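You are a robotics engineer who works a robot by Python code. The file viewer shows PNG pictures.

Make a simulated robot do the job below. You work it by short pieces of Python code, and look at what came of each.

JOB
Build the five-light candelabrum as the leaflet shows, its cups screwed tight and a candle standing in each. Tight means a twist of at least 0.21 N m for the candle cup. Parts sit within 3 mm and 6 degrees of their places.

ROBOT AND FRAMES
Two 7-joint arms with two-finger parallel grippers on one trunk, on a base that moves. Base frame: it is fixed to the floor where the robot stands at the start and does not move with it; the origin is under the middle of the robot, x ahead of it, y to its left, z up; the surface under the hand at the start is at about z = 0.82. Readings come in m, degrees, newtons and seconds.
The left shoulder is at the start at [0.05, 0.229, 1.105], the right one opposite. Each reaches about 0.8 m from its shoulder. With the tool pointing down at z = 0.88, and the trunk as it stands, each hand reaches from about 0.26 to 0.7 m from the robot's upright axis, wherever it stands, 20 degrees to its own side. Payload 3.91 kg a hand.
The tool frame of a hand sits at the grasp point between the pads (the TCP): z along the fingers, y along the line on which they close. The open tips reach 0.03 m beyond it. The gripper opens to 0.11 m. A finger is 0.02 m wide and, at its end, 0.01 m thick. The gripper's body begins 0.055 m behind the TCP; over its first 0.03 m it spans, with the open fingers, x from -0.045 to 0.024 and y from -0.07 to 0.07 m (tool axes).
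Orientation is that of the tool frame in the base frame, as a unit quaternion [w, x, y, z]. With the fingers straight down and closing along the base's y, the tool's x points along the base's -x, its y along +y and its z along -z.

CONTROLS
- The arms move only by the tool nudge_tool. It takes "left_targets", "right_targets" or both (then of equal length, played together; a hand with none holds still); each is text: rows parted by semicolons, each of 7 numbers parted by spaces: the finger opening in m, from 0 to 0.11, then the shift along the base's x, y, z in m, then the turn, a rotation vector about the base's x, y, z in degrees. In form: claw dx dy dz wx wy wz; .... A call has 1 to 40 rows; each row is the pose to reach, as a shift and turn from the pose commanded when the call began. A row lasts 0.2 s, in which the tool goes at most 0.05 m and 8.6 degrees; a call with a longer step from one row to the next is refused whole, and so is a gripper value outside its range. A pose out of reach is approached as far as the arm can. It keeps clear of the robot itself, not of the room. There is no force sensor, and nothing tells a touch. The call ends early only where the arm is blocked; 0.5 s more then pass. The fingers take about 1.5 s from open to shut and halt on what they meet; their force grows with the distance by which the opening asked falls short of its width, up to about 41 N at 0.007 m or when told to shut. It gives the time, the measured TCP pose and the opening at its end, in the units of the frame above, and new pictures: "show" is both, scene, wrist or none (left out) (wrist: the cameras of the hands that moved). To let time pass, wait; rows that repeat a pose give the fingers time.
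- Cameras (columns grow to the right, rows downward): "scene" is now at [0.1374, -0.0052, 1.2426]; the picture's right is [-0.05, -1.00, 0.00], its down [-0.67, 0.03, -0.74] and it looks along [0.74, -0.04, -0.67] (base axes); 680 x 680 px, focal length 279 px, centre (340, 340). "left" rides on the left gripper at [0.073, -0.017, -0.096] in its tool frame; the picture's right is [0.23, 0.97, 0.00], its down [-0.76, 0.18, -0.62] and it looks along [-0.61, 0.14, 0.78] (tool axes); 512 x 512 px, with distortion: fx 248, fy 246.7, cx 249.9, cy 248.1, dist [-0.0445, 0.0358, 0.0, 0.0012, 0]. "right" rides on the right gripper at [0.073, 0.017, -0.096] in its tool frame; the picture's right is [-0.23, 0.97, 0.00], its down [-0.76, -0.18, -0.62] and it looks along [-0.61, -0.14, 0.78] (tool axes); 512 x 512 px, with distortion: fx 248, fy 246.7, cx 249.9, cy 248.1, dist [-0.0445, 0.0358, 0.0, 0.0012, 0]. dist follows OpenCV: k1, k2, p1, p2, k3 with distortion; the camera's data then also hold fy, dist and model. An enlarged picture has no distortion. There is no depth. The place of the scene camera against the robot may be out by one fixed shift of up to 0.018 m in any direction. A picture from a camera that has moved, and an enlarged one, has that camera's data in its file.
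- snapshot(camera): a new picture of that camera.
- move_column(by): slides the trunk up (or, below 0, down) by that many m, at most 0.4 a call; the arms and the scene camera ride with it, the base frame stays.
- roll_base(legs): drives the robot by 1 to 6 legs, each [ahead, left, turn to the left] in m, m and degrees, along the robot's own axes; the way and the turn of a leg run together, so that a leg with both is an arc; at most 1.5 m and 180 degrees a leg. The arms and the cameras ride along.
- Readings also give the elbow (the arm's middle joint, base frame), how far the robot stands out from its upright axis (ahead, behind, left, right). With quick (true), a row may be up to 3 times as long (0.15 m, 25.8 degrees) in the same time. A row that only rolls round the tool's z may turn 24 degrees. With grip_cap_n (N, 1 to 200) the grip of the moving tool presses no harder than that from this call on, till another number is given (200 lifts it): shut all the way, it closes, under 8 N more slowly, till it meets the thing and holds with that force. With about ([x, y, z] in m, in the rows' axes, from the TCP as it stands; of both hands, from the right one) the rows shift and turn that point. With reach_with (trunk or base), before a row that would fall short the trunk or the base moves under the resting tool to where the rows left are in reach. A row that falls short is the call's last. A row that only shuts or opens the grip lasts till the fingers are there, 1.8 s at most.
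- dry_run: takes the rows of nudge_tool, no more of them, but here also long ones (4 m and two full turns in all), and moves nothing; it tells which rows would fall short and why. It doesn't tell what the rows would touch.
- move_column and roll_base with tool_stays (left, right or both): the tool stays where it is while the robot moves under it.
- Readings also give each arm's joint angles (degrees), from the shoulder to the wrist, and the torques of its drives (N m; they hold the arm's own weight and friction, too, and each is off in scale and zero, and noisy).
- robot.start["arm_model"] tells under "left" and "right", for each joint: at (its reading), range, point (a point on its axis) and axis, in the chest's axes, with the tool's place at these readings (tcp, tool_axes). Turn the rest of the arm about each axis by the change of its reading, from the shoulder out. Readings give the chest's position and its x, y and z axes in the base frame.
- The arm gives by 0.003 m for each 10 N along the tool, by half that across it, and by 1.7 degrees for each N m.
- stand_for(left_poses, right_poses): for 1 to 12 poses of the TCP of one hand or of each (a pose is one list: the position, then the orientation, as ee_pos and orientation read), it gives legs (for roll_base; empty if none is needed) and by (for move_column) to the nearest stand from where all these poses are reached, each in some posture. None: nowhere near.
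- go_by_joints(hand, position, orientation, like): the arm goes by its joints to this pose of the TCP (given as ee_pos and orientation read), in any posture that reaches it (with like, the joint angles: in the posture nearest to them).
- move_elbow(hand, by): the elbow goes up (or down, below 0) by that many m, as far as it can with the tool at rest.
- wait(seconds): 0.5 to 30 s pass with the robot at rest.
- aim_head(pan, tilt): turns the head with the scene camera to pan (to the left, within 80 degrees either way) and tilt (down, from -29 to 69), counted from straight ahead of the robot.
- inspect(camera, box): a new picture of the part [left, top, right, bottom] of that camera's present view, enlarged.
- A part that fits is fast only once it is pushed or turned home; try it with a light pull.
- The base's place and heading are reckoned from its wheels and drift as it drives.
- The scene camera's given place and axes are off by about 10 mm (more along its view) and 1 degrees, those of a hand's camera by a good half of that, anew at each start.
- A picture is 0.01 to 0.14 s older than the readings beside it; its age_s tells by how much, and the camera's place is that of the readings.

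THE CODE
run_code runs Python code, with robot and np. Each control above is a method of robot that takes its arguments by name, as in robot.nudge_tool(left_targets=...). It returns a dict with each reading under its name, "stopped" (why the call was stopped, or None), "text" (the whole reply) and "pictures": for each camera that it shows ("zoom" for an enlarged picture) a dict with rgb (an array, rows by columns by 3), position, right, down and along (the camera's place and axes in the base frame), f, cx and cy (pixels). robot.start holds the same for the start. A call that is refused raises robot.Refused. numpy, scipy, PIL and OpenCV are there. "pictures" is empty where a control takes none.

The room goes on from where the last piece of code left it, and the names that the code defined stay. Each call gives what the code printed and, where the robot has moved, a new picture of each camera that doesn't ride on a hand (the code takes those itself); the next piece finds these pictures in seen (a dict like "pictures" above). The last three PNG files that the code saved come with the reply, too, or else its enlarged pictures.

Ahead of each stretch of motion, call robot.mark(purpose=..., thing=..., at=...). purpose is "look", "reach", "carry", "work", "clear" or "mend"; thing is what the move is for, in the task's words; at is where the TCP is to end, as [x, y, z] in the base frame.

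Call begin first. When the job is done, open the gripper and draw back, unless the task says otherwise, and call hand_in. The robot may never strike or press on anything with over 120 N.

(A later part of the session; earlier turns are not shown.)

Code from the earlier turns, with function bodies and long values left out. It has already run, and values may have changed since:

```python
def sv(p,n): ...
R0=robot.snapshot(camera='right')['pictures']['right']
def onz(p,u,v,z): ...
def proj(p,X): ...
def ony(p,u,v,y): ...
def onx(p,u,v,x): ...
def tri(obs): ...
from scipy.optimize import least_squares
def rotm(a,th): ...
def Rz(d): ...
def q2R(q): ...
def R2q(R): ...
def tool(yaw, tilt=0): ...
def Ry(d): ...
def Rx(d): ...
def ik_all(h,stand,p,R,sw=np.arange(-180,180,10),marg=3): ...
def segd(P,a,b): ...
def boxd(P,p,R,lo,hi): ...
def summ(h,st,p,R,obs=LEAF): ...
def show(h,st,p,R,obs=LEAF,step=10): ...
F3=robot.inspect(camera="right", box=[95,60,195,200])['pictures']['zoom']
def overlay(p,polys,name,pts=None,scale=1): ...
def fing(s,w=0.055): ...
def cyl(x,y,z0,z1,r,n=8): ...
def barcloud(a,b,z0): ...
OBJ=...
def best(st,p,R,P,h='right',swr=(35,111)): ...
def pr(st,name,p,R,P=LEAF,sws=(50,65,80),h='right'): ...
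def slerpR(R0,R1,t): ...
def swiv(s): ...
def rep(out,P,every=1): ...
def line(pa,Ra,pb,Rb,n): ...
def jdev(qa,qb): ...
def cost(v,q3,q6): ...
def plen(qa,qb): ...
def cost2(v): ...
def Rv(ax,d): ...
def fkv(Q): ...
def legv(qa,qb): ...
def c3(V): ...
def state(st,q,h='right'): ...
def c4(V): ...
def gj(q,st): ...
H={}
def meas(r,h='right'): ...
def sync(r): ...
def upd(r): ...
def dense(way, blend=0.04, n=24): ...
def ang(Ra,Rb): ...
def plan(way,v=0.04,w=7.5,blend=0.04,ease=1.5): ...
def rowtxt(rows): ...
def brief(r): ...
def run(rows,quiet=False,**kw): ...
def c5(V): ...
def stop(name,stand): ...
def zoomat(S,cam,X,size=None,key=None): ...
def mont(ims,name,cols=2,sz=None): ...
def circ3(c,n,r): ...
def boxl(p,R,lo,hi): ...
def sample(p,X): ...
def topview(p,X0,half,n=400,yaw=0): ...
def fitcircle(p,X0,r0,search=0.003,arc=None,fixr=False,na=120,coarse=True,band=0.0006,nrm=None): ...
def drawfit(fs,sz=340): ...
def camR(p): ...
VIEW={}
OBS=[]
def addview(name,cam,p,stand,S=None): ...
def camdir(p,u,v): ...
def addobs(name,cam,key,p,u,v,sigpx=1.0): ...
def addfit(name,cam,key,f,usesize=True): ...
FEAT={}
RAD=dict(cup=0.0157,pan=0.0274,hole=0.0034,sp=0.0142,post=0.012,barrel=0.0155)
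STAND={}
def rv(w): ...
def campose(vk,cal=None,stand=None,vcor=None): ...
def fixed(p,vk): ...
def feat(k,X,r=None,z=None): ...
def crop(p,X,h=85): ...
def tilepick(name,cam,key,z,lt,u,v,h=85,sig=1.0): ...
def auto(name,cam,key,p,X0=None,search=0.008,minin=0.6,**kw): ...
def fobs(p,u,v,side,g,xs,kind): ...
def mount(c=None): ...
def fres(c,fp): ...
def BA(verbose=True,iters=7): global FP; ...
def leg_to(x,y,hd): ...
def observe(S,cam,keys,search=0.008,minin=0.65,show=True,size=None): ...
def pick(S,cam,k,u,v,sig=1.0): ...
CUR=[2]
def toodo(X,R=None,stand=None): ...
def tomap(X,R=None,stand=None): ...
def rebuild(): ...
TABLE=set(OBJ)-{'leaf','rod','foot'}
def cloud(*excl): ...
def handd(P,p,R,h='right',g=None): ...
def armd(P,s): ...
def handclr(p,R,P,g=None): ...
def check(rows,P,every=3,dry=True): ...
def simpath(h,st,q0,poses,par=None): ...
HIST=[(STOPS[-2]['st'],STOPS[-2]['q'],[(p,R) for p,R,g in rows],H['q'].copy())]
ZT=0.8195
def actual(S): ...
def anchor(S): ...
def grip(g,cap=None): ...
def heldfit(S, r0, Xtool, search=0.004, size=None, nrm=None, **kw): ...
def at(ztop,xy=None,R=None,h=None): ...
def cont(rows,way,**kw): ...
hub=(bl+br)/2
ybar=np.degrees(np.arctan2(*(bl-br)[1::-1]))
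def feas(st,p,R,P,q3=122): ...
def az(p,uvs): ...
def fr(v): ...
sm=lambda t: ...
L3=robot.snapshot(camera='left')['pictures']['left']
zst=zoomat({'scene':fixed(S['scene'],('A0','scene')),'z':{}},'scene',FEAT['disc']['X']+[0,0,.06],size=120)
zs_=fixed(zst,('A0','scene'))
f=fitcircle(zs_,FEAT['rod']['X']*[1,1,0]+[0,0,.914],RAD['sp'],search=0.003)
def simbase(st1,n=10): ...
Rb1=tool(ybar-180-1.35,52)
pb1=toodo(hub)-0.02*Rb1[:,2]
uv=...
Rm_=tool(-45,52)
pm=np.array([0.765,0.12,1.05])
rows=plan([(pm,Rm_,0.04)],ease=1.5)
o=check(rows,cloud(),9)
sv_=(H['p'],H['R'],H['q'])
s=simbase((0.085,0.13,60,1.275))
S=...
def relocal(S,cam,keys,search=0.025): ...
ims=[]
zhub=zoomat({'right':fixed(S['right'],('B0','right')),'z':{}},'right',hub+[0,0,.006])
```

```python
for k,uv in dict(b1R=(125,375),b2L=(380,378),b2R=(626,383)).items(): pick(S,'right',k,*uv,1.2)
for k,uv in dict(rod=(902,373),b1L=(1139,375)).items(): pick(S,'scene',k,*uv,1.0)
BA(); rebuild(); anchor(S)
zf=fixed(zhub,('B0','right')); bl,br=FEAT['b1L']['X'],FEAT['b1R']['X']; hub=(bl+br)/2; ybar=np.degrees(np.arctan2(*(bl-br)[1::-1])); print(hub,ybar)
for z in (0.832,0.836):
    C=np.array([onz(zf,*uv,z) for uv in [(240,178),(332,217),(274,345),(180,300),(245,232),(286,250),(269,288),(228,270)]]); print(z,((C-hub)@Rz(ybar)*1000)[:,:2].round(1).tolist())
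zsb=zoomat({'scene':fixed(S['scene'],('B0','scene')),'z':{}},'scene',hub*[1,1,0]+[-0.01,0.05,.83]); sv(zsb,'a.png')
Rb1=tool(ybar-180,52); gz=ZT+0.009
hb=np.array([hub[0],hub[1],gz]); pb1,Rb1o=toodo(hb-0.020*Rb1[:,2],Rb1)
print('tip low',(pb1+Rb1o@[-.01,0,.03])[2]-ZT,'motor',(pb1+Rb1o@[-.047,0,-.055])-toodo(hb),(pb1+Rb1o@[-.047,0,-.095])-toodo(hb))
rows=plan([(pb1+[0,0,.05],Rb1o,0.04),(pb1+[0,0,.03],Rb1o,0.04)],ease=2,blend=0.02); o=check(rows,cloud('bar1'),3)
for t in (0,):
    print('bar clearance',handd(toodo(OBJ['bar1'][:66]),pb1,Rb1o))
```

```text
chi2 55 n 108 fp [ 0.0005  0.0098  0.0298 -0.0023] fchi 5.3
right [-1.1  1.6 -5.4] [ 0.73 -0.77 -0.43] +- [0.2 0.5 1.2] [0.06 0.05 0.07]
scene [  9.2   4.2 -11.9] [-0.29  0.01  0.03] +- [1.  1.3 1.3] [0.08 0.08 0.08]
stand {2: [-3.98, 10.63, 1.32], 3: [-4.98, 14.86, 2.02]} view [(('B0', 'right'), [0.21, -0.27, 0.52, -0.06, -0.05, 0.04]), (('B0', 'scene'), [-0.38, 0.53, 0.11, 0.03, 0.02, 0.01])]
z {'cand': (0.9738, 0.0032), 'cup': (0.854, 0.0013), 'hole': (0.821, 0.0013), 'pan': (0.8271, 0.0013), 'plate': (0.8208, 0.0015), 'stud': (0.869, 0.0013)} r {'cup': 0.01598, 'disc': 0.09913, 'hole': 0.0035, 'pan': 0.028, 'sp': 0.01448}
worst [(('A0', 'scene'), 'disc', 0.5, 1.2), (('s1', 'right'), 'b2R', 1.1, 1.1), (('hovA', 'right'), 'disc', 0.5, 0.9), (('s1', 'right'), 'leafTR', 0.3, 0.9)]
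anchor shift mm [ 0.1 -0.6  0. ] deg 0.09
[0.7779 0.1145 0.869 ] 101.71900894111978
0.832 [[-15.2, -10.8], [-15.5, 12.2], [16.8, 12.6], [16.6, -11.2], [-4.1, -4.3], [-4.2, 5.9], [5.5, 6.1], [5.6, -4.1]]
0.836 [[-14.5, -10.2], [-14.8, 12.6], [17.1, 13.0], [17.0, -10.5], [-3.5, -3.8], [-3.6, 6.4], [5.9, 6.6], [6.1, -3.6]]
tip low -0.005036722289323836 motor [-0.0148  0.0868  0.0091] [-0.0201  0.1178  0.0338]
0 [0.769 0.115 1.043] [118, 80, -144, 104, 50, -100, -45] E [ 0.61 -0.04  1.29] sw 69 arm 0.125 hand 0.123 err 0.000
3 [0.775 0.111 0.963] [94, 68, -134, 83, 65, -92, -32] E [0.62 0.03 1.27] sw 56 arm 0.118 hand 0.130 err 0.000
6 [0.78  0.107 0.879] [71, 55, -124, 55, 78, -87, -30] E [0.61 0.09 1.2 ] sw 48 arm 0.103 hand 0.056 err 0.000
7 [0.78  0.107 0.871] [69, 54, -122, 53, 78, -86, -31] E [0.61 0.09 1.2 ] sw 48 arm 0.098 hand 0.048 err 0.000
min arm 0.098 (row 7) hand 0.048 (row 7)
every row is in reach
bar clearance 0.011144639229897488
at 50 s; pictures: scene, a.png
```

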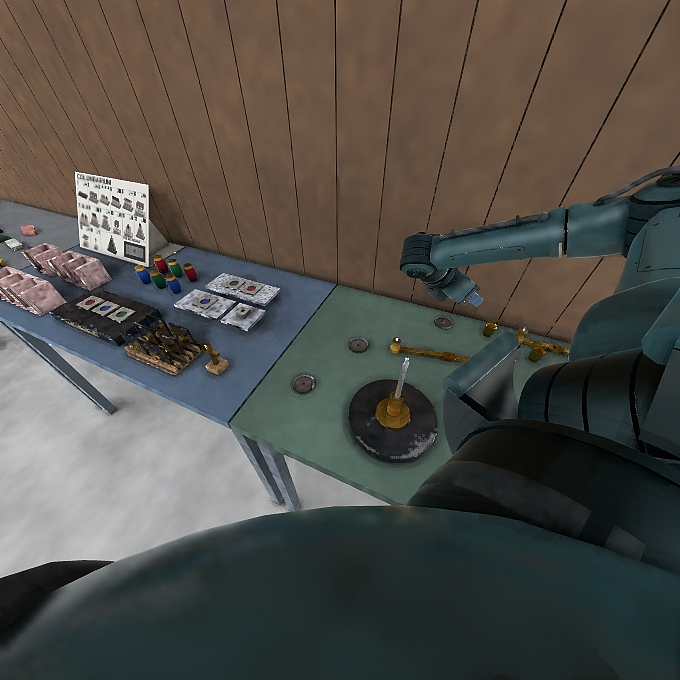

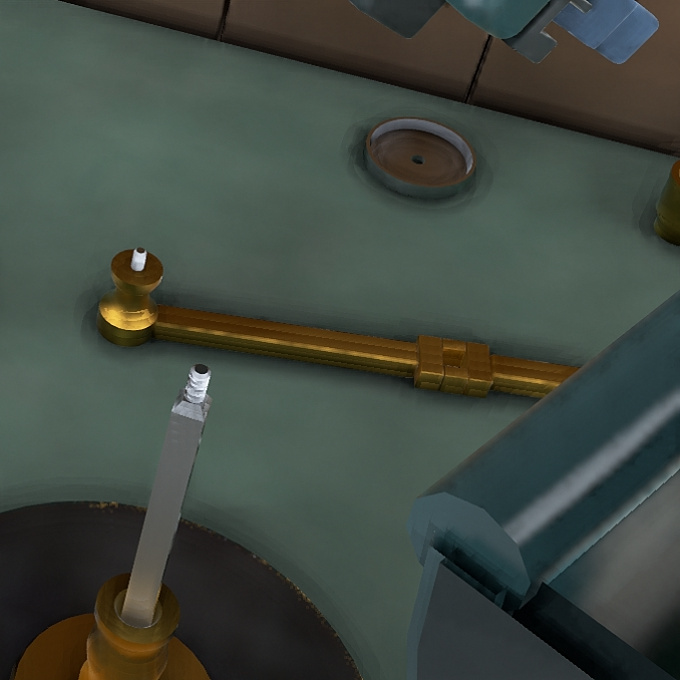

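```python
ZT=0.819
Rb1=tool(ybar-180,47); fw=Rz(ybar-180)@[1,0,0]
corner=np.array([hub[0],hub[1],ZT+0.0015])+0.001*fw
pb1,Rb1o=toodo(corner-Rb1@[-.01,0,.03],Rb1)
rows=plan([(pb1+[0,0,.06],Rb1o,0.04),(pb1+[0,0,.012],Rb1o,0.04)],ease=2,blend=0.025); rows=cont(rows,[(pb1,Rb1o)],v=0.006,ease=1)
o=check(rows,cloud('bar1'),30); q0_=H['q'].copy()
r=run(rows); HIST.append((H['st'],q0_,[(p,R) for p,R,g in rows],H['q'].copy()))
S=stop('atB1',3); sv(S['right'],'b.png')
addview('atB1','right',S['right'],3,S)
zhub2=zoomat({'right':fixed(S['right'],('atB1','right')),'z':{}},'right',hub*[1,1,0]+[0,0,.83],size=110); sv(zhub2,'a.png')
```

```text
0 [0.769 0.115 1.042] [119, 80, -144, 103, 50, -100, -45] E [ 0.61 -0.04  1.29] sw 69 arm 0.126 hand 0.124 err 0.000
11 [0.78  0.105 0.848] [64, 55, -115, 52, 77, -82, -32] E [0.61 0.08 1.18] sw 51 arm 0.096 hand 0.032 err 0.000
min arm 0.096 (row 11) hand 0.032 (row 11)
every row is in reach
t 53.0 p [0.7802 0.1065 0.8492] err mm [-0.1  1.1  0.9] deg 0.11 g 0.0402 q [65.4, 54.3, -117.7, 50.6, 78.5, -81.3, -32.7] E [0.6031, 0.0924, 1.1837] tau [9.93, 4.26, 2.0, -2.36, -0.43, -0.52, 0.04] stop None
at 53 s; pictures: scene, b.png, a.png
```

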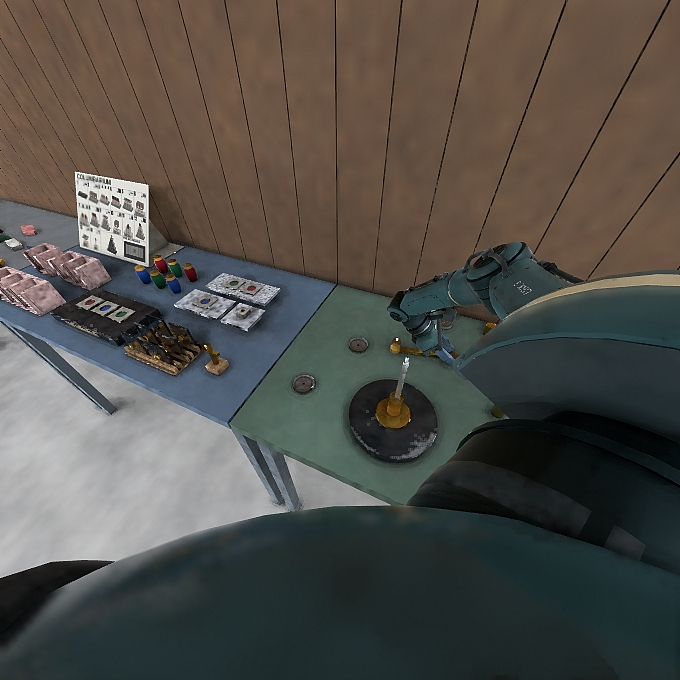

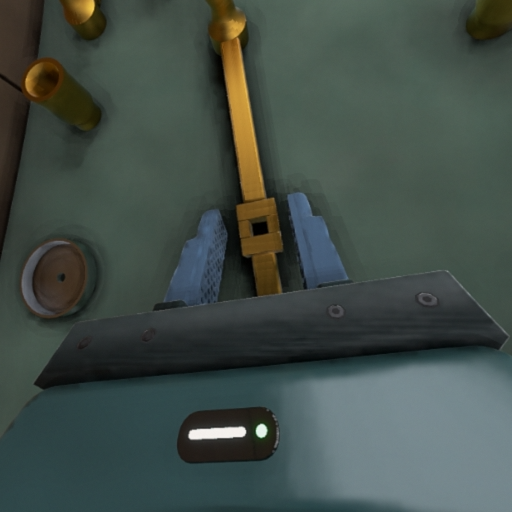

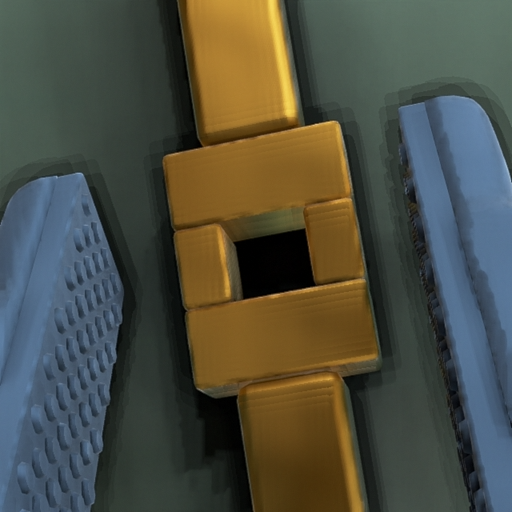

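```python
ims=[];observe(S,'right',['cup2','pan3'],search=0.003,minin=0.85); BA(False)
zf=fixed(zhub2,('atB1','right')); pa,Ra=actual(S)
for z in (0.830,0.833,0.836):
    C=np.array([onz(zf,*uv,z) for uv in [(163,156),(340,122),(380,353),(196,390),(224,222),(303,206),(314,286),(234,302)]]); print(z,((C-hub)@Rz(ybar)*1000)[:,:2].round(1).tolist())
print('lowest corner',pa+Ra@[-.01,0,.03]-hub*[1,1,0])
r=grip(0.0,200)
S=stop('gripB1',3); sv(S['right'],'b.png')
zhub3=robot.inspect(camera='right',box=[205,173,315,283])['pictures']['zoom']; zfar3=robot.inspect(camera='right',box=[185,0,275,90])['pictures']['zoom']; mont([zhub3,zfar3],'a.png')
```

```text
cup2 [0.9237 0.0215 0.8541] r 0.0160 inl 0.99 
pan3 [0.9207 0.1519 0.827 ] r 0.0271 inl 0.57 REJ
pan3h [0.9226 0.1524 0.8201] r 0.0036 inl 0.96 
0.83 [[-15.7, -11.2], [-15.4, 12.6], [15.5, 12.7], [16.2, -11.3], [-5.1, -4.4], [-5.2, 6.1], [5.5, 5.9], [5.6, -4.7]]
0.833 [[-14.6, -10.6], [-14.3, 12.7], [15.9, 12.7], [16.6, -10.7], [-4.3, -4.0], [-4.3, 6.3], [6.1, 6.1], [6.3, -4.2]]
0.836 [[-13.5, -10.1], [-13.2, 12.8], [16.4, 12.8], [17.1, -10.1], [-3.4, -3.6], [-3.4, 6.5], [6.8, 6.3], [7.0, -3.8]]
lowest corner [ 0.0006 -0.0003  0.8208]
t 53.8 p [0.7797 0.1065 0.8491] err mm [-0.6  1.1  0.8] deg 0.15 g 0.024 q [65.4, 54.3, -117.7, 50.6, 78.6, -81.3, -32.7] E [0.6031, 0.0924, 1.1837] tau [10.88, 5.06, 2.52, -2.55, -0.67, -0.41, 0.1] stop None
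at 54 s; pictures: scene, b.png, a.png
```

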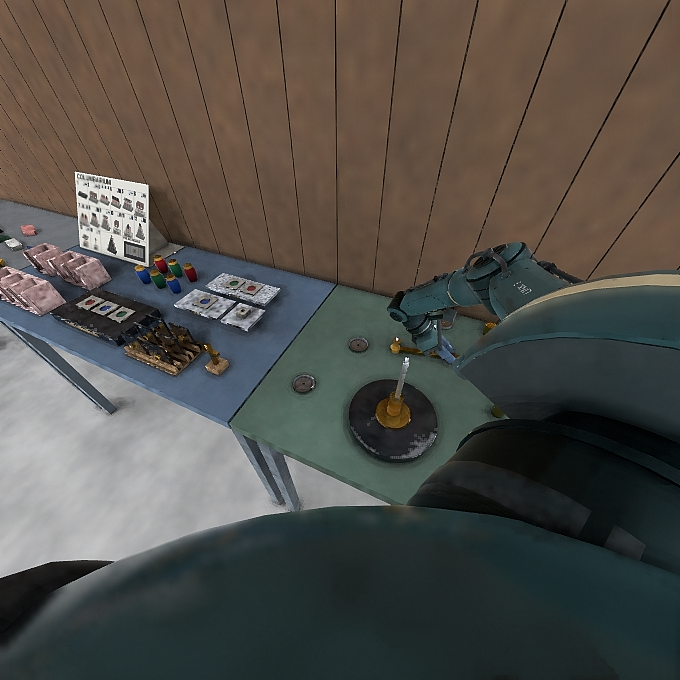

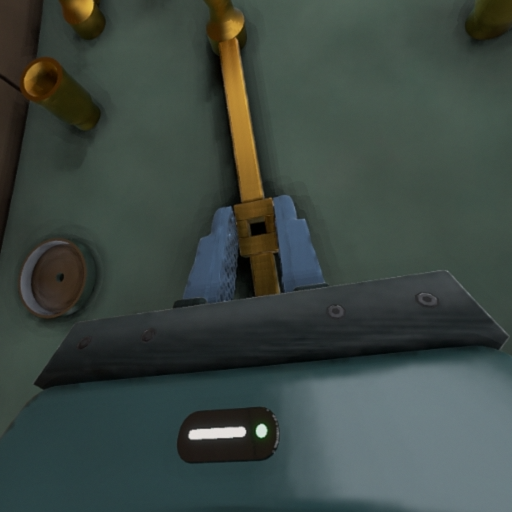

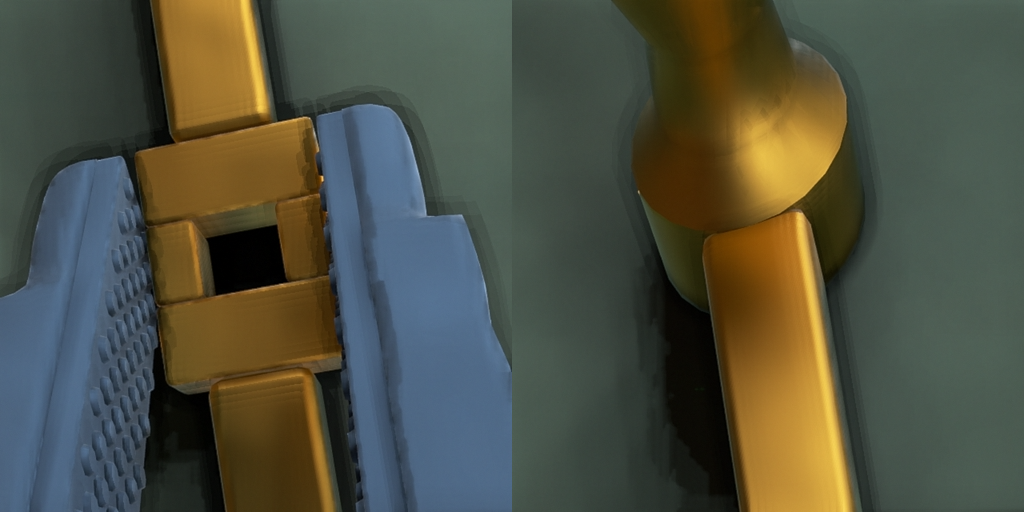

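```python
def toolpose(p,Rt):
    t,M=mount(); q=dict(p); q['position']=Rt@t; q['right'],q['down'],q['along']=(Rt@M).T; return q
zf=fixed(zhub3,('atB1','right')); C=np.array([onz(zf,*uv,0.831) for uv in [(196,219),(275,203),(286,281),(206,298)]]); hubT=Ra.T@(C.mean(0)-pa); print('hub top in tool',hubT, 'up',Ra.T@[0,0,1],tool(0,47).T@[0,0,1])
upT=Ra.T@np.array([0,0,1.])
bx=onz(fixed(R0,('s0','right')),215.5,195,0.853) if ('s0','right') in VIEW else None
print('barrel',bx, onz(fixed(F3,('s1','right')),236,155,0.853), tri([(fixed(R0,('s0','right')),215.5,195),(fixed(F3,('s1','right')),236,155)]))
BAR=np.array([*onz(fixed(F3,('s1','right')),236,155,0.853)[:2],0.836])
Pn=np.vstack([v for k,v in OBJ.items() if k not in('bar1','barrel')])
for st in [(0.113,-0.07,39,1.275),(0.11,-0.11,33,1.275),(0.12,-0.1,25,1.275)]:
    print(st)
    for yaw in (20,45,70,90):
        R=tool(yaw,33); p=BAR-0.018*R[:,2]
        ss=[s for s in ik_all('right',st,p,R,sw=np.arange(60,181,20),marg=8) if s['q'][1]<85 and s['q'][2]<20]
        print(' yaw',yaw,'hand %.3f'%handclr(p,R,Pn,0.06),[(int(s['sw']),s['q'].round().astype(int).tolist(),round(armd(Pn,s),3)) for s in ss if abs(s['q'][4])<100][:4])
    for z in (1.08,0.945):
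        R=tool(0,47); pr(st,'barplace',[0.51,0.208,z],R,OBJ['leaf'],(60,70))
```

```text
hub top in tool [-0.0031  0.0001  0.0225] up [ 0.7322  0.001  -0.6811] [ 0.7314  0.     -0.682 ]
barrel [ 0.5095 -0.5548  0.853 ] [ 0.507  -0.5565  0.853 ] (array([ 0.5067, -0.5532,  0.8598]), [0.0003, 0.0003])
(0.113, -0.07, 39, 1.275)
 yaw 20 hand 0.008 []
 yaw 45 hand 0.027 []
 yaw 70 hand 0.023 []
 yaw 90 hand 0.024 []
barplace | sw60[105, 0, -118, 97, 68, -94, -44] c0.208 sw60[105, 0, -118, 97, -112, 94, 136] c0.208 sw70[98, 3, -111, 97, 61, -101, -47] c0.178 sw70[98, 3, -111, 97, -119, 101, 133] c0.178
barplace | sw60[89, -6, -128, 85, 58, -87, -38] c0.148 sw60[89, -6, -128, 85, -122, 87, 142] c0.148 sw70[84, -2, -121, 85, 51, -92, -42] c0.115 sw70[84, -2, -121, 85, -129, 92, 138] c0.115
(0.11, -0.11, 33, 1.275)
 yaw 20 hand 0.008 []
 yaw 45 hand 0.027 []
 yaw 70 hand 0.023 []
 yaw 90 hand 0.024 []
barplace | sw60[102, -12, -116, 79, 68, -91, -54] c0.205 sw60[102, -12, -116, 79, -112, 91, 126] c0.205 sw70[96, -10, -109, 79, 60, -97, -57] c0.175 sw70[96, -10, -109, 79, -120, 97, 123] c0.175
barplace | sw60[86, -18, -128, 67, 60, -82, -49] c0.141 sw60[86, -18, -128, 67, -120, 82, 131] c0.141 sw70[81, -15, -121, 67, 52, -87, -52] c0.116 sw70[81, -15, -121, 67, -128, 87, 128] c0.116
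(0.12, -0.1, 25, 1.275)
 yaw 20 hand 0.008 []
 yaw 45 hand 0.027 []
 yaw 70 hand 0.023 []
 yaw 90 hand 0.024 []
barplace | sw60[102, -21, -115, 74, 68, -89, -57] c0.206 sw60[102, -21, -115, 74, -112, 89, 123] c0.206 sw70[96, -18, -109, 74, 60, -95, -60] c0.177 sw70[96, -18, -109, 74, -120, 95, 120] c0.177
barplace |
at 54 s; pictures: none, as the robot has not moved
```

```python
for st in [(0.113,-0.07,39,1.275),(0.12,-0.15,20,1.275),(0.12,-0.2,0,1.275)]:
    print(st)
    for yaw in (30,60,90):
        R=tool(yaw,33); p=BAR-0.018*R[:,2]
        ss=[s for s in ik_all('right',st,p,R,sw=np.arange(40,181,20),marg=5) if s['q'][5]<0 and s['q'][1]<92]
        print(' yaw',yaw,[(int(s['sw']),s['q'].round().astype(int).tolist(),float(round(armd(Pn,s),3))) for s in ss])
```

```text
(0.113, -0.07, 39, 1.275)
 yaw 30 [(100, [-58, 17, 64, 81, 94, -59, 105], 0.105), (120, [-45, 13, 76, 81, 80, -72, 104], 0.105), (140, [-33, 11, 89, 81, 65, -85, 100], 0.103), (160, [-20, 12, 102, 81, 50, -96, 93], 0.093), (180, [-7, 16, 114, 81, 33, -105, 83], 0.078)]
 yaw 60 [(100, [-55, 28, 63, 66, 99, -77, 75], 0.116), (120, [-44, 24, 75, 66, 82, -88, 75], 0.11), (140, [-33, 23, 87, 66, 65, -98, 72], 0.099), (160, [-21, 23, 100, 66, 47, -107, 65], 0.083)]
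 yaw 90 [(80, [-60, 45, 46, 52, 112, -82, 46], 0.103), (100, [-51, 40, 58, 52, 94, -91, 48], 0.098), (120, [-41, 36, 70, 52, 76, -100, 48], 0.089), (140, [-31, 34, 83, 52, 57, -108, 44], 0.075)]
(0.12, -0.15, 20, 1.275)
 yaw 30 [(100, [-52, 33, 38, 104, 75, -48, 135], 0.105), (120, [-41, 21, 46, 104, 67, -63, 128], 0.105), (140, [-28, 11, 55, 104, 58, -77, 120], 0.105), (160, [-15, 4, 66, 104, 47, -89, 111], 0.104), (180, [0, -1, 78, 104, 34, -100, 98], 0.094)]
 yaw 60 [(80, [-59, 53, 32, 92, 106, -49, 97], 0.119), (100, [-47, 41, 38, 92, 91, -63, 99], 0.119), (120, [-36, 30, 45, 92, 78, -78, 98], 0.119), (140, [-24, 21, 54, 92, 65, -92, 93], 0.117), (160, [-11, 14, 65, 92, 50, -104, 85], 0.104)]
 yaw 90 [(60, [-59, 73, 18, 80, 129, -55, 63], 0.119), (80, [-48, 61, 23, 80, 110, -66, 70], 0.119), (100, [-38, 50, 30, 80, 94, -79, 73], 0.119), (120, [-28, 39, 39, 80, 79, -92, 73], 0.116), (140, [-17, 30, 48, 80, 63, -105, 68], 0.106)]
(0.12, -0.2, 0, 1.275)
 yaw 30 [(60, [54, 79, -104, 105, 46, -14, -155], 0.105), (100, [-19, 57, -9, 105, 60, -41, 163], 0.105), (120, [-19, 42, 5, 105, 56, -55, 152], 0.105), (140, [-16, 26, 15, 105, 49, -68, 141], 0.105), (160, [-10, 12, 26, 105, 41, -79, 129], 0.105), (180, [-2, -2, 38, 105, 30, -89, 116], 0.105)]
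 yaw 60 [(60, [60, 76, -106, 94, 124, -26, 105], 0.119), (80, [9, 72, -43, 94, 101, -39, 115], 0.119), (100, [-7, 59, -14, 94, 87, -54, 117], 0.119), (120, [-10, 45, 2, 94, 75, -69, 114], 0.119), (140, [-7, 30, 14, 94, 62, -82, 108], 0.119), (160, [-2, 17, 26, 94, 49, -95, 100], 0.118), (180, [6, 5, 39, 94, 34, -104, 89], 0.108)]
 yaw 90 [(60, [67, 68, -111, 80, 133, -47, 74], 0.119), (80, [34, 67, -64, 80, 112, -58, 82], 0.119), (100, [13, 59, -31, 80, 96, -71, 86], 0.119), (120, [6, 47, -9, 80, 81, -84, 85], 0.119), (140, [5, 34, 6, 80, 65, -97, 82], 0.118), (160, [9, 22, 20, 80, 49, -108, 74], 0.109)]
at 54 s; pictures: none, as the robot has not moved
```

```python
def planfrom(p,R,g,way,**kw):
    sv_=(H['p'],H['R'],H['g']); H['p'],H['R'],H['g']=np.array(p,float),R,g; out=plan(way,**kw); H['p'],H['R'],H['g']=sv_; return out
Pn=np.vstack([v for k,v in OBJ.items() if k not in('bar1','barrel')])
for st in [(0.113,-0.07,39,1.275),(0.118,-0.05,28,1.275)]:
  R0_=tool(0,47); p0=np.array([0.51,0.208,0.945])
  q0_=[s['q'] for s in ik_all('right',st,p0,R0_,sw=np.array([65]),marg=0) if s['q'][5]<0][0]; print(st,q0_.round())
  for yaw in (45,):
    Rk=tool(yaw,33); pk=BAR-0.018*Rk[:,2]
    rows=planfrom(p0,R0_,0.06,[([0.47,0.19,1.1],R0_),([0.6,-0.12,1.17],tool(10,35)),([0.56,-0.50,1.17],tool(yaw,33)),(pk+[0,-0.04,0.15],Rk),(pk,Rk)],blend=0.08)
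    o=simpath('right',st,q0_,[(p,R) for p,R,g in rows]); rep(o,Pn,3)
```

```text
(0.113, -0.07, 39, 1.275) [  87.   -4. -125.   85.   55.  -90.  -39.]
0 [0.507 0.207 0.957] [88, -3, -123, 88, 55, -91, -40] E [0.52 0.   1.25] sw 66 arm 0.104 hand 0.000 err 0.000
3 [0.482 0.186 1.067] [99, 2, -113, 103, 64, -102, -40] E [ 0.53 -0.02  1.32] sw 68 arm 0.182 hand 0.020 err 0.000
6 [0.511 0.093 1.122] [111, 21, -113, 126, 69, -99, -42] E [ 0.57 -0.12  1.37] sw 65 arm 0.210 hand 0.111 err 0.000
9 [ 0.555 -0.014  1.146] [122, 50, -118, 142, 66, -93, -58] E [ 0.58 -0.28  1.38] sw 70 arm 0.200 hand 0.065 err 0.000
12 [ 0.614 -0.131  1.17 ] [131, 89, -118, 144, 66, -94, -96] E [ 0.51 -0.44  1.28] sw 94 arm 0.156 hand 0.079 err 0.024
15 [ 0.601 -0.255  1.169] [131, 127, -99, 144, 76, -96, -145] E [ 0.36 -0.5   1.16] sw 121 arm 0.166 hand 0.068 err 0.019
18 [ 0.575 -0.358  1.17 ] [125, 144, -83, 133, 90, -96, -172] E [ 0.27 -0.49  1.14] sw 128 arm 0.199 hand 0.061 err 0.001
21 [ 0.562 -0.459  1.164] [134, 145, -77, 114, 91, -112, -172] E [ 0.28 -0.48  1.11] sw 142 arm 0.187 hand 0.054 err 0.016
24 [ 0.56  -0.524  1.126] [130, 147, -78, 100, 89, -109, -172] E [ 0.26 -0.48  1.12] sw 137 arm 0.182 hand 0.025 err 0.062
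27 [ 0.583 -0.547  1.071] [125, 147, -87, 91, 89, -96, -172] E [ 0.25 -0.49  1.13] sw 126 arm 0.150 hand 0.021 err 0.132
30 [ 0.604 -0.533  0.981] [123, 147, -104, 86, 92, -78, -172] E [ 0.25 -0.49  1.14] sw 112 arm 0.078 hand 0.000 err 0.160
31 [ 0.604 -0.53   0.955] [123, 147, -109, 85, 93, -74, -172] E [ 0.25 -0.49  1.13] sw 109 arm 0.065 hand 0.003 err 0.151
(0.118, -0.05, 28, 1.275) [  86.  -14. -125.   81.   54.  -87.  -44.]
0 [0.507 0.207 0.957] [86, -12, -123, 83, 53, -89, -45] E [ 0.49 -0.02  1.25] sw 66 arm 0.107 hand 0.000 err 0.000
3 [0.482 0.186 1.067] [98, -7, -110, 99, 61, -101, -46] E [ 0.51 -0.04  1.31] sw 69 arm 0.176 hand 0.020 err 0.000
6 [0.511 0.093 1.122] [108, 13, -109, 121, 66, -98, -48] E [ 0.55 -0.14  1.37] sw 67 arm 0.207 hand 0.111 err 0.000
9 [ 0.555 -0.014  1.146] [117, 40, -113, 137, 65, -89, -62] E [ 0.56 -0.29  1.38] sw 69 arm 0.202 hand 0.065 err 0.000
12 [ 0.591 -0.124  1.166] [125, 74, -115, 143, 67, -84, -95] E [ 0.49 -0.45  1.33] sw 84 arm 0.205 hand 0.062 err 0.000
15 [ 0.587 -0.242  1.17 ] [127, 110, -107, 144, 75, -85, -140] E [ 0.35 -0.52  1.22] sw 108 arm 0.199 hand 0.063 err 0.000
18 [ 0.575 -0.359  1.17 ] [123, 130, -93, 131, 90, -88, -172] E [ 0.25 -0.52  1.17] sw 119 arm 0.209 hand 0.061 err 0.000
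21 [ 0.562 -0.46   1.164] [140, 135, -91, 113, 90, -107, -172] E [ 0.26 -0.5   1.12] sw 138 arm 0.195 hand 0.054 err 0.015
24 [ 0.537 -0.535  1.105] [133, 140, -91, 99, 90, -103, -172] E [ 0.22 -0.49  1.12] sw 132 arm 0.190 hand 0.024 err 0.030
27 [ 0.511 -0.578  1.014] [128, 146, -99, 88, 90, -92, -172] E [ 0.19 -0.49  1.12] sw 121 arm 0.175 hand 0.050 err 0.042
30 [ 0.512 -0.573  0.917] [129, 147, -113, 81, 90, -78, -172] E [ 0.19 -0.48  1.11] sw 112 arm 0.135 hand 0.038 err 0.055
31 [ 0.514 -0.569  0.894] [130, 147, -117, 79, 90, -75, -172] E [ 0.19 -0.48  1.11] sw 110 arm 0.123 hand 0.030 err 0.046
at 54 s; pictures: none, as the robot has not moved
```

```python
OBJ.pop('bar1');TABLE.discard('bar1')
robot.mark(purpose="carry",thing="long arm",at=[0.516,0.19,0.945])
Rm_=tool(-42,47); pm=np.array([0.755,0.115,1.09])
rows=plan([(H['p']+[0,0,.08],H['R']),(pm,Rm_)],v=0.035,w=6,ease=2.5,blend=0.05); o=check(rows,cloud(),4)
def barpts(p,R,L=0.15):
    c=p+R@hubT; u=R@upT; f=np.cross(R[:,1],u); 
    return np.array([c+f*s-u*0.012 for s in np.linspace(-L-.014,L+.014,23)])
P=cloud(); print('bar clr',[round(float(min(np.linalg.norm(P-x,axis=1).min() for x in barpts(p,R))),3) for p,R,g in rows])
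r=run(rows)
S=stop('liftB1',3); sv(S['right'],'b.png')
zhub4=robot.inspect(camera='right',box=[205,173,315,283])['pictures']['zoom']; zfar4=robot.inspect(camera='right',box=[185,0,275,90])['pictures']['zoom']; mont([zhub4,zfar4],'a.png')
```

```text
0 [0.78  0.105 0.855] [66, 56, -117, 53, 77, -83, -32] E [0.61 0.08 1.19] sw 51 arm 0.100 hand 0.039 err 0.000
4 [0.773 0.108 0.972] [82, 73, -113, 83, 63, -97, -35] E [0.61 0.   1.25] sw 67 arm 0.135 hand 0.141 err 0.000
8 [0.758 0.114 1.07 ] [93, 88, -107, 108, 48, -105, -54] E [ 0.59 -0.07  1.27] sw 81 arm 0.133 hand 0.142 err 0.000
10 [0.755 0.115 1.09 ] [94, 91, -105, 112, 46, -106, -59] E [ 0.59 -0.08  1.27] sw 83 arm 0.132 hand 0.147 err 0.000
min arm 0.100 (row 0) hand 0.039 (row 0)
every row is in reach
bar clr [0.066, 0.067, 0.07, 0.085, 0.107, 0.131, 0.15, 0.132, 0.116, 0.107, 0.105]
t 56.3 p [0.7539 0.1148 1.0911] err mm [-1.1 -0.2  1.1] deg 0.14 g 0.024 q [99.1, 90.2, -109.9, 111.3, 46.6, -106.2, -59.0] E [0.5848, -0.0793, 1.2749] tau [7.26, -2.92, 7.24, -0.45, -1.39, -0.88, 0.1] stop None
at 56 s; pictures: scene, b.png, a.png
```

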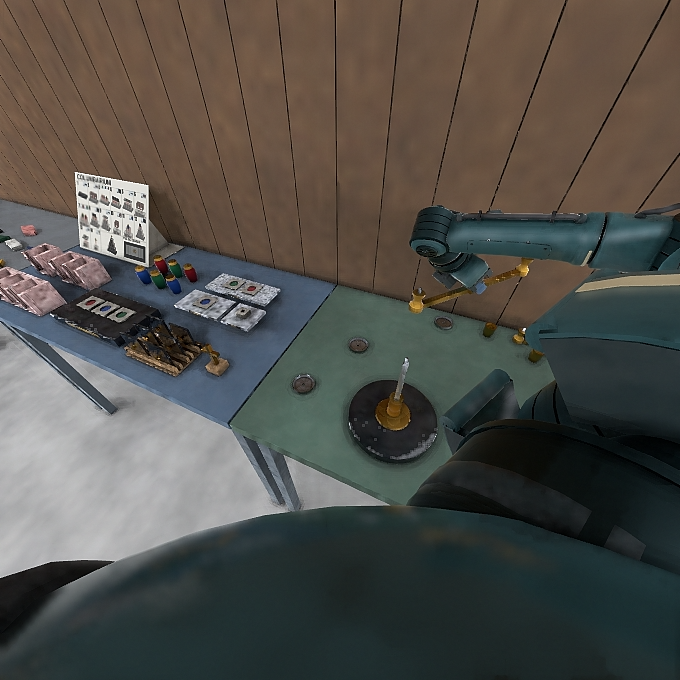

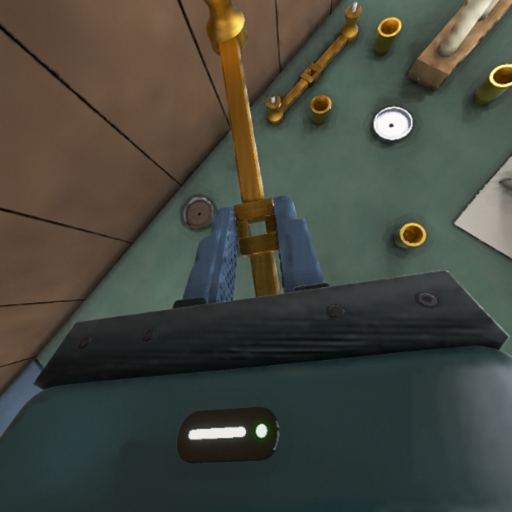

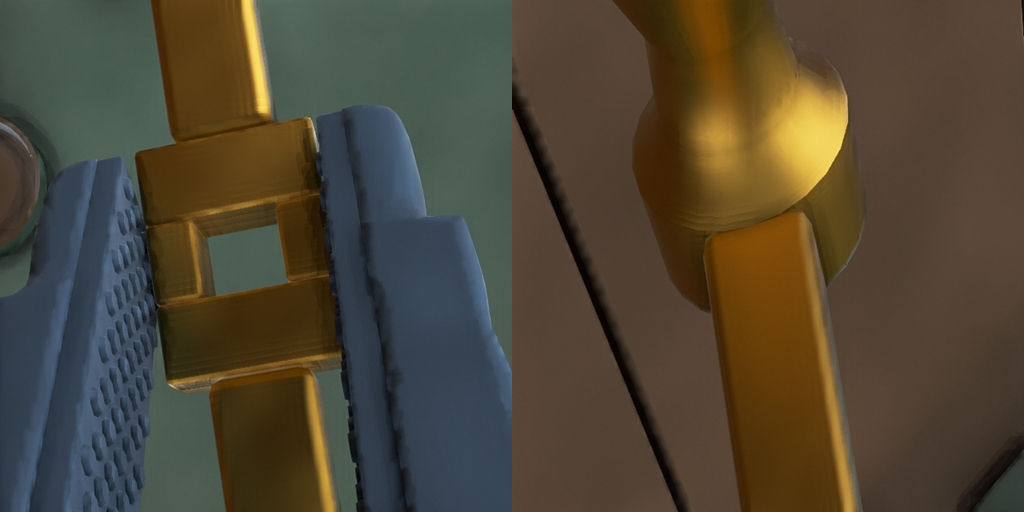

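```python
def leg_map(x,y,hd):
    X=toodo([x,y,0]); return leg_to(X[0],X[1],hd-np.degrees(STAND[CUR[0]][2]))
def newstand(r):
    k=max(STAND)+1; STAND[k]=STAND[CUR[0]].copy(); CUR[0]=k; sync(r); return k
leg=leg_map(0.10,-0.045,39); print(leg)
r=robot.roll_base(legs=[leg],tool_stays='right'); newstand(r); brief(r); print(r['robot x, y, heading'],r['stopped'])
S=stop('C0',CUR[0]); sv(S['right'],'b.png')
relocal(S,'right',['cup1','cup3','cup4','pan4'])
ims=[]
observe(S,'right',['cup1','cup3','cup4','pan4','pan3'],search=0.003,minin=0.85)
observe(S,'scene',['rod','pan1','pan2','disc'],search=0.005,minin=0.8)
mont(ims,'a.png',5,250)
```

```text
[-0.12082819149518895, -0.12886024770188953, -22.71643873995822]
t 60.4 p [0.7515 0.1249 1.0893] err mm [0. 0. 0.] deg 0.00 g 0.024 q [92.9, 17.5, -108.3, 59.4, 61.1, -100.5, -59.9] E [0.5695, -0.0681, 1.2863] tau [20.68, 0.19, 4.98, -1.93, -1.55, -0.87, 0.11] stop None
[0.1032, -0.0434, 38.1] None
cup1 [0.1 5.5] 1.0 | cup3 [0.6 7.7] 1.0 | cup4 [2.3 7.7] 1.0 | pan4 [1.3 6.8] 1.0 | 
drift [ 1.  -4.8] -0.53 res [ 0.1 -0.1 -0.2  0.   0.   0.1  0.   0.  -0.5]
cup1 [ 0.6457 -0.0165  0.8545] r 0.0160 inl 1.00 
cup3 [ 0.8698 -0.1027  0.8545] r 0.0160 inl 1.00 
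cup4 [ 0.8659 -0.2595  0.8545] r 0.0160 inl 1.00 
pan4 [ 0.768  -0.1554  0.8276] r 0.0280 inl 1.00 
pan4h [ 0.7681 -0.1561  0.8207] r 0.0035 inl 1.00 
pan3 [0.9212 0.1517 0.827 ] r 0.0271 inl 0.54 REJ
pan3h [0.922  0.1525 0.8201] r 0.0032 inl 0.58 REJ
pan1 [0.5323 0.4439 0.827 ] r 0.0270 inl 0.70 REJ
pan1h [0.5333 0.4454 0.8201] r 0.0035 inl 1.00 
pan2 [0.7183 0.3654 0.827 ] r 0.0269 inl 0.61 REJ
pan2h [0.7199 0.3666 0.8201] r 0.0035 inl 1.00 
disc [0.528  0.2086 0.8426] r 0.0992 inl 0.87
at 60 s; pictures: scene, b.png, a.png
```

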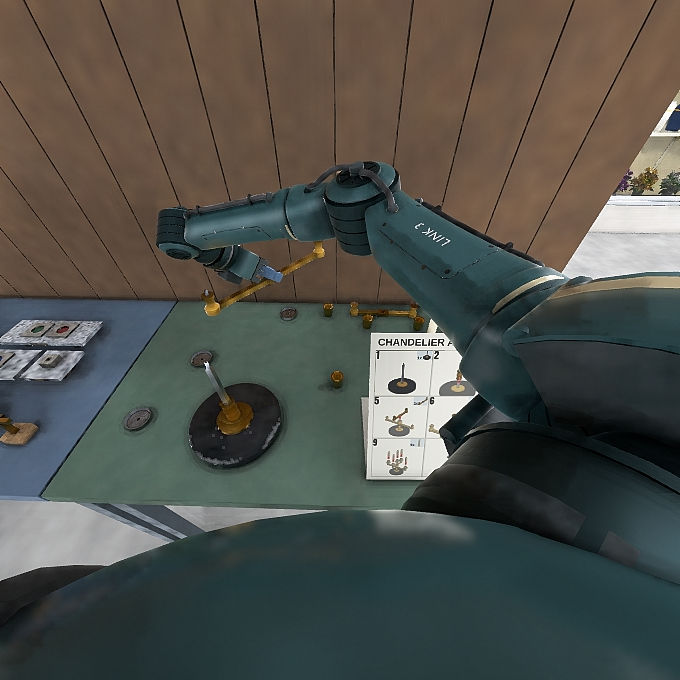

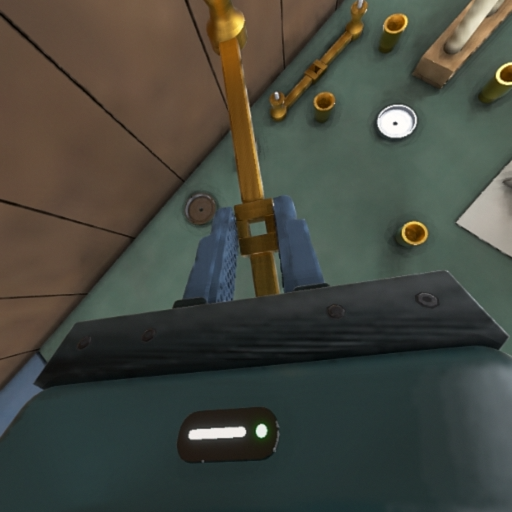

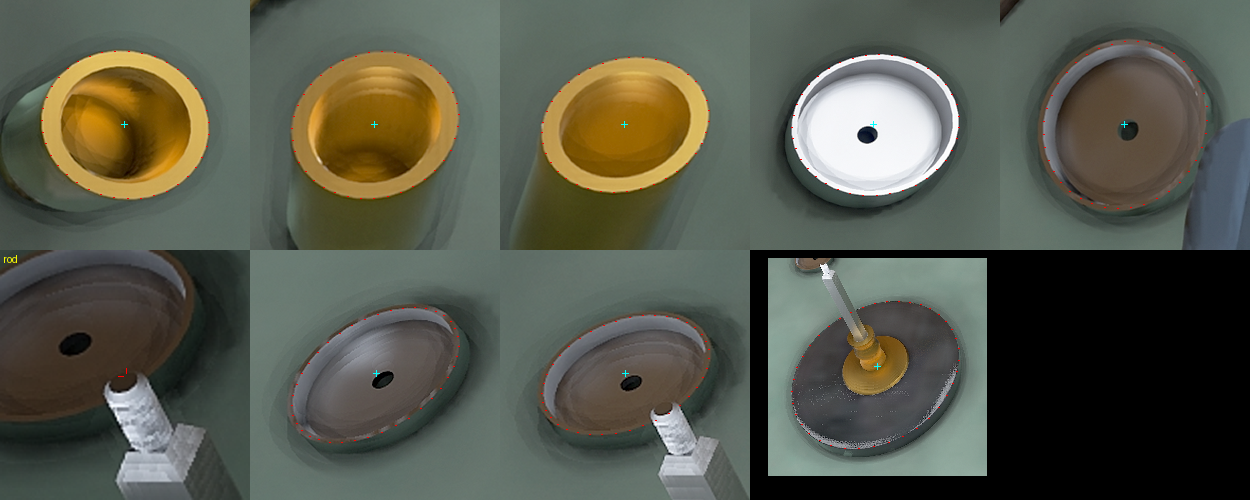

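```python
pick(S,'scene','rod',121,383); BA(False); anchor(S)
def place_pose(Xmap,Rmap,h): return toodo(np.array(Xmap)-Rmap@h,Rmap)
def level(Rm,up):   # turn the tool so that the held part's own up is the vertical
    u=Rm@up; ax=np.cross(u,[0,0,1]); return rv(ax)@Rm
RB=level(tool(0,47),upT); rodm=FEAT['rod']['X']
ph,Rh=place_pose(rodm+[0,0,0.004+0.012],RB,hubT)
rows=plan([(ph+[0,0,0.02],Rh),(ph,Rh)],v=0.03,w=6,ease=2.5,blend=0.015); o=check(rows,cloud(),6)
P=cloud(); print('bar clr',[round(float(min(np.linalg.norm(P-x,axis=1).min() for x in barpts(p,R))),3) for p,R,g in rows])
r=run(rows)
S=stop('hovB1',CUR[0]); sv(S['right'],'b.png')
zhub5=robot.inspect(camera='right',box=[215,185,301,271])['pictures']['zoom']; zfar5=robot.inspect(camera='right',box=[185,0,275,90])['pictures']['zoom']; mont([zhub5,zfar5],'a.png')
```

```text
anchor shift mm [-0.2  0.2  0.3] deg 0.02
0 [0.746 0.127 1.09 ] [93, 18, -109, 62, 61, -101, -59] E [ 0.57 -0.07  1.29] sw 73 arm 0.147 hand 0.140 err 0.000
6 [0.602 0.173 1.093] [99, 16, -111, 94, 62, -102, -49] E [ 0.56 -0.06  1.32] sw 71 arm 0.142 hand 0.056 err 0.000
11 [0.52  0.199 1.074] [100, 8, -114, 102, 62, -99, -44] E [ 0.54 -0.02  1.32] sw 67 arm 0.170 hand 0.006 err 0.000
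min arm 0.131 (row 4) hand 0.006 (row 11)
every row is in reach
bar clr [0.097, 0.079, 0.053, 0.031, 0.023, 0.023, 0.023, 0.024, 0.024, 0.023, 0.011, 0.007]
t 63.2 p [0.5196 0.1985 1.0743] err mm [-0.4 -0.3  0.1] deg 0.39 g 0.024 q [99.8, 8.0, -113.3, 102.1, 61.3, -99.6, -45.3] E [0.5408, -0.0242, 1.3225] tau [15.65, 0.11, 6.42, -1.7, -1.32, -1.23, 0.04] stop None
at 63 s; pictures: scene, b.png, a.png
```

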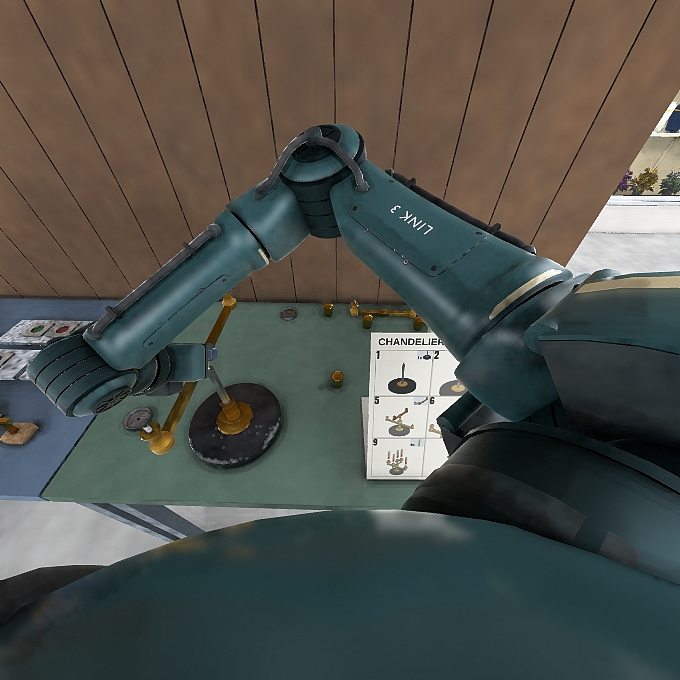

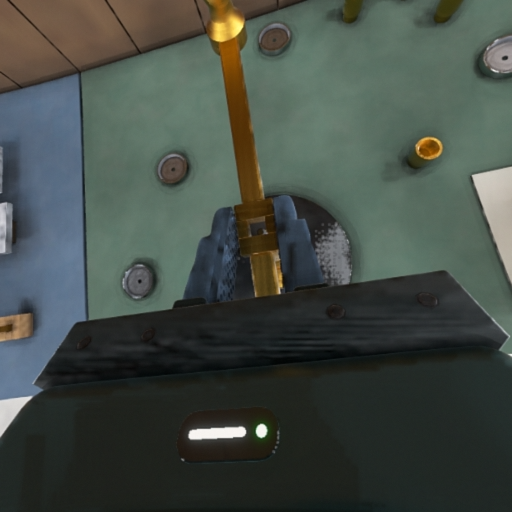

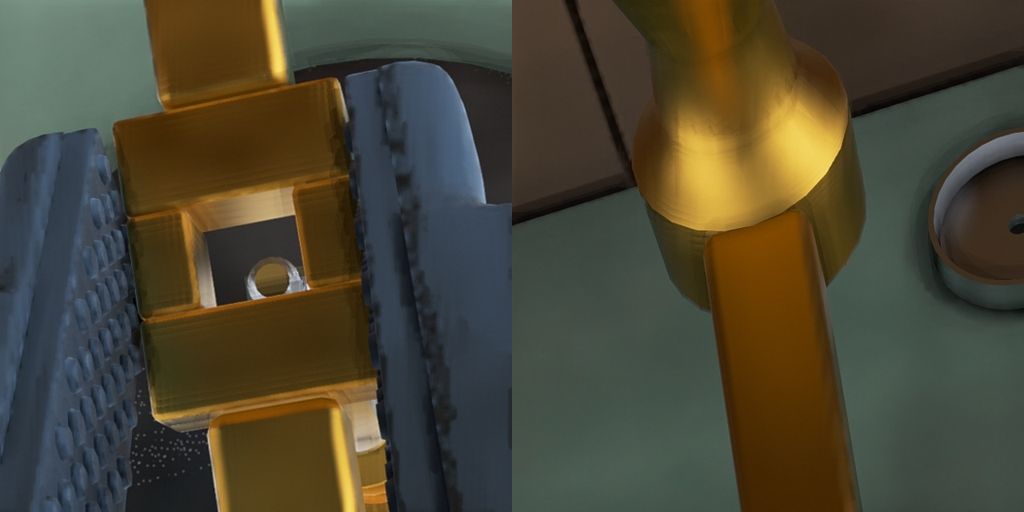

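```python
ims=[];observe(S,'right',['cup1','pan1','pan2'],search=0.003,minin=0.85)
addobs('hovB1','right','rod',zhub5,271.5,278,1.0); BA(False); anchor(S); pa,Ra=actual(S)
zf=fixed(zhub5,('hovB1','right')); ht=pa+Ra@hubT
C=np.array([onz(zf,*uv,ht[2]) for uv in [(186,209),(293,187),(308,290),(201,310)]]); print('hole-rod',((C-FEAT['rod']['X'])*1000).round(1),(C.mean(0)-FEAT['rod']['X'])*1000,(ht-FEAT['rod']['X'])*1000)
print('bottom',[((onz(zf,*uv,ht[2]-0.012)-FEAT['rod']['X'])*1000).round(1) for uv in [(205,232),(296,215)]])
print('stud seen',(onz(zf,271.5,278,FEAT['rod']['X'][2])-FEAT['rod']['X'])*1000)
zf2=fixed(zfar5,('hovB1','right')); E=[onz(zf2,*uv,ht[2]) for uv in [(704-512,245),(808-512,220)]]; d=np.mean(E,0)-C.mean(0); print('bar yaw',np.degrees(np.arctan2(d[1],d[0])),'tilt',Ra@upT)
```

```text
cup1 [ 0.6466 -0.0164  0.8545] r 0.0160 inl 1.00 
pan1 [0.534  0.4434 0.827 ] r 0.0271 inl 0.54 REJ
pan1h [0.5336 0.4449 0.8201] r 0.0035 inl 1.00 
pan2 [0.7196 0.3648 0.827 ] r 0.0271 inl 0.57 REJ
pan2h [0.7209 0.3659 0.8201] r 0.0035 inl 1.00 
anchor shift mm [-0.2 -0.1  0.5] deg 0.27
hole-rod [[ 4.8  5.9 16.5]
 [ 5.  -5.2 16.5]
 [-5.7 -5.1 16.5]
 [-5.8  5.9 16.5]] [-0.4236  0.3769 16.5071] [-0.3474  0.2255 16.5071]
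bottom [array([5.4, 6. , 4.5]), array([ 5.4, -4.2,  4.5])]
stud seen [ 0.0392 -0.0253  0.    ]
bar yaw 0.0028850677204157148 tilt [0.0022 0.0027 1.    ]
at 63 s; pictures: 288_zoom.png, 289_zoom.png, 290_zoom.png
```

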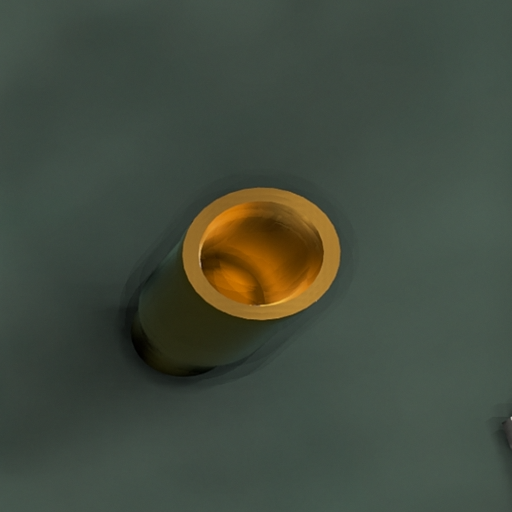

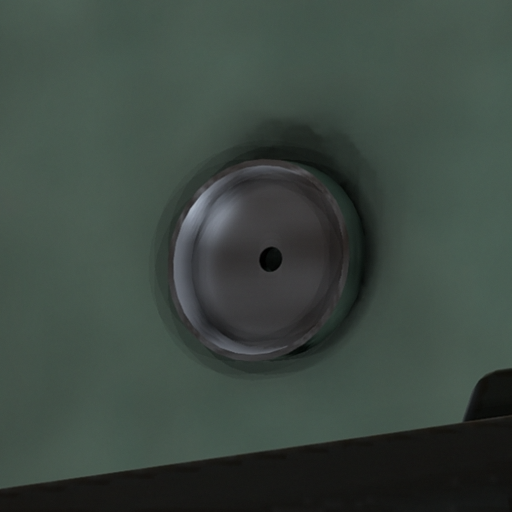

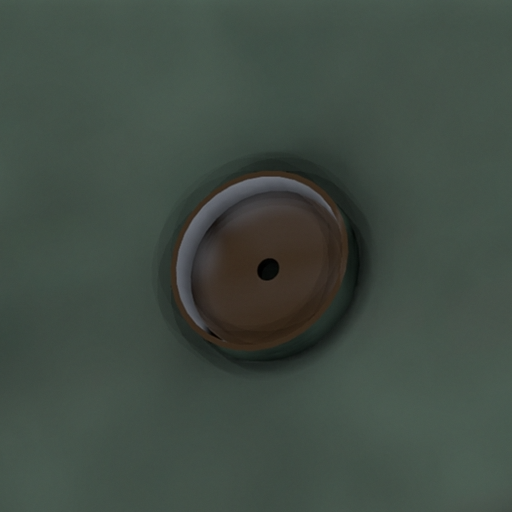

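```python
rodm=FEAT['rod']['X']; RB=level(tool(0,47),upT)
p1_,R1_=place_pose(rodm+[0,0,0.012-0.024],RB,hubT); p2_,_=place_pose([rodm[0],rodm[1],0.9147+0.012+0.0008],RB,hubT)
rows=plan([(p1_+[0,0,0.024],R1_),(p1_,R1_)],v=0.005,ease=1,blend=0.002)
rows=cont(rows,[(p2_+[0,0,0.008],R1_)],v=0.016,ease=2); rows=cont(rows,[(p2_,R1_)],v=0.004,ease=1)
o=check(rows,cloud('rod','stack'),30)
r=run(rows)
S=stop('downB1',CUR[0]); sv(S['right'],'b.png')
zhub6=robot.inspect(camera='right',box=[205,173,315,283])['pictures']['zoom']; zfar6=robot.inspect(camera='right',box=[185,0,275,90])['pictures']['zoom']; mont([zhub6,zfar6],'a.png')
```

```text
0 [0.52  0.198 1.072] [100, 8, -114, 102, 61, -99, -45] E [ 0.54 -0.02  1.32] sw 67 arm 0.186 hand 0.218 err 0.000
18 [0.52  0.198 0.945] [85, 3, -123, 91, 50, -92, -39] E [ 0.53 -0.    1.24] sw 68 arm 0.123 hand 0.104 err 0.000
min arm 0.123 (row 18) hand 0.104 (row 18)
every row is in reach
t 67.2 p [0.5192 0.1978 0.9463] err mm [-1.  -0.6  1.2] deg 0.43 g 0.024 q [85.3, 2.9, -123.5, 91.5, 49.8, -91.7, -38.6] E [0.5243, -0.0038, 1.242] tau [15.6, -1.32, 5.58, -0.74, -1.13, -1.27, 0.11] stop None
at 67 s; pictures: scene, b.png, a.png
```

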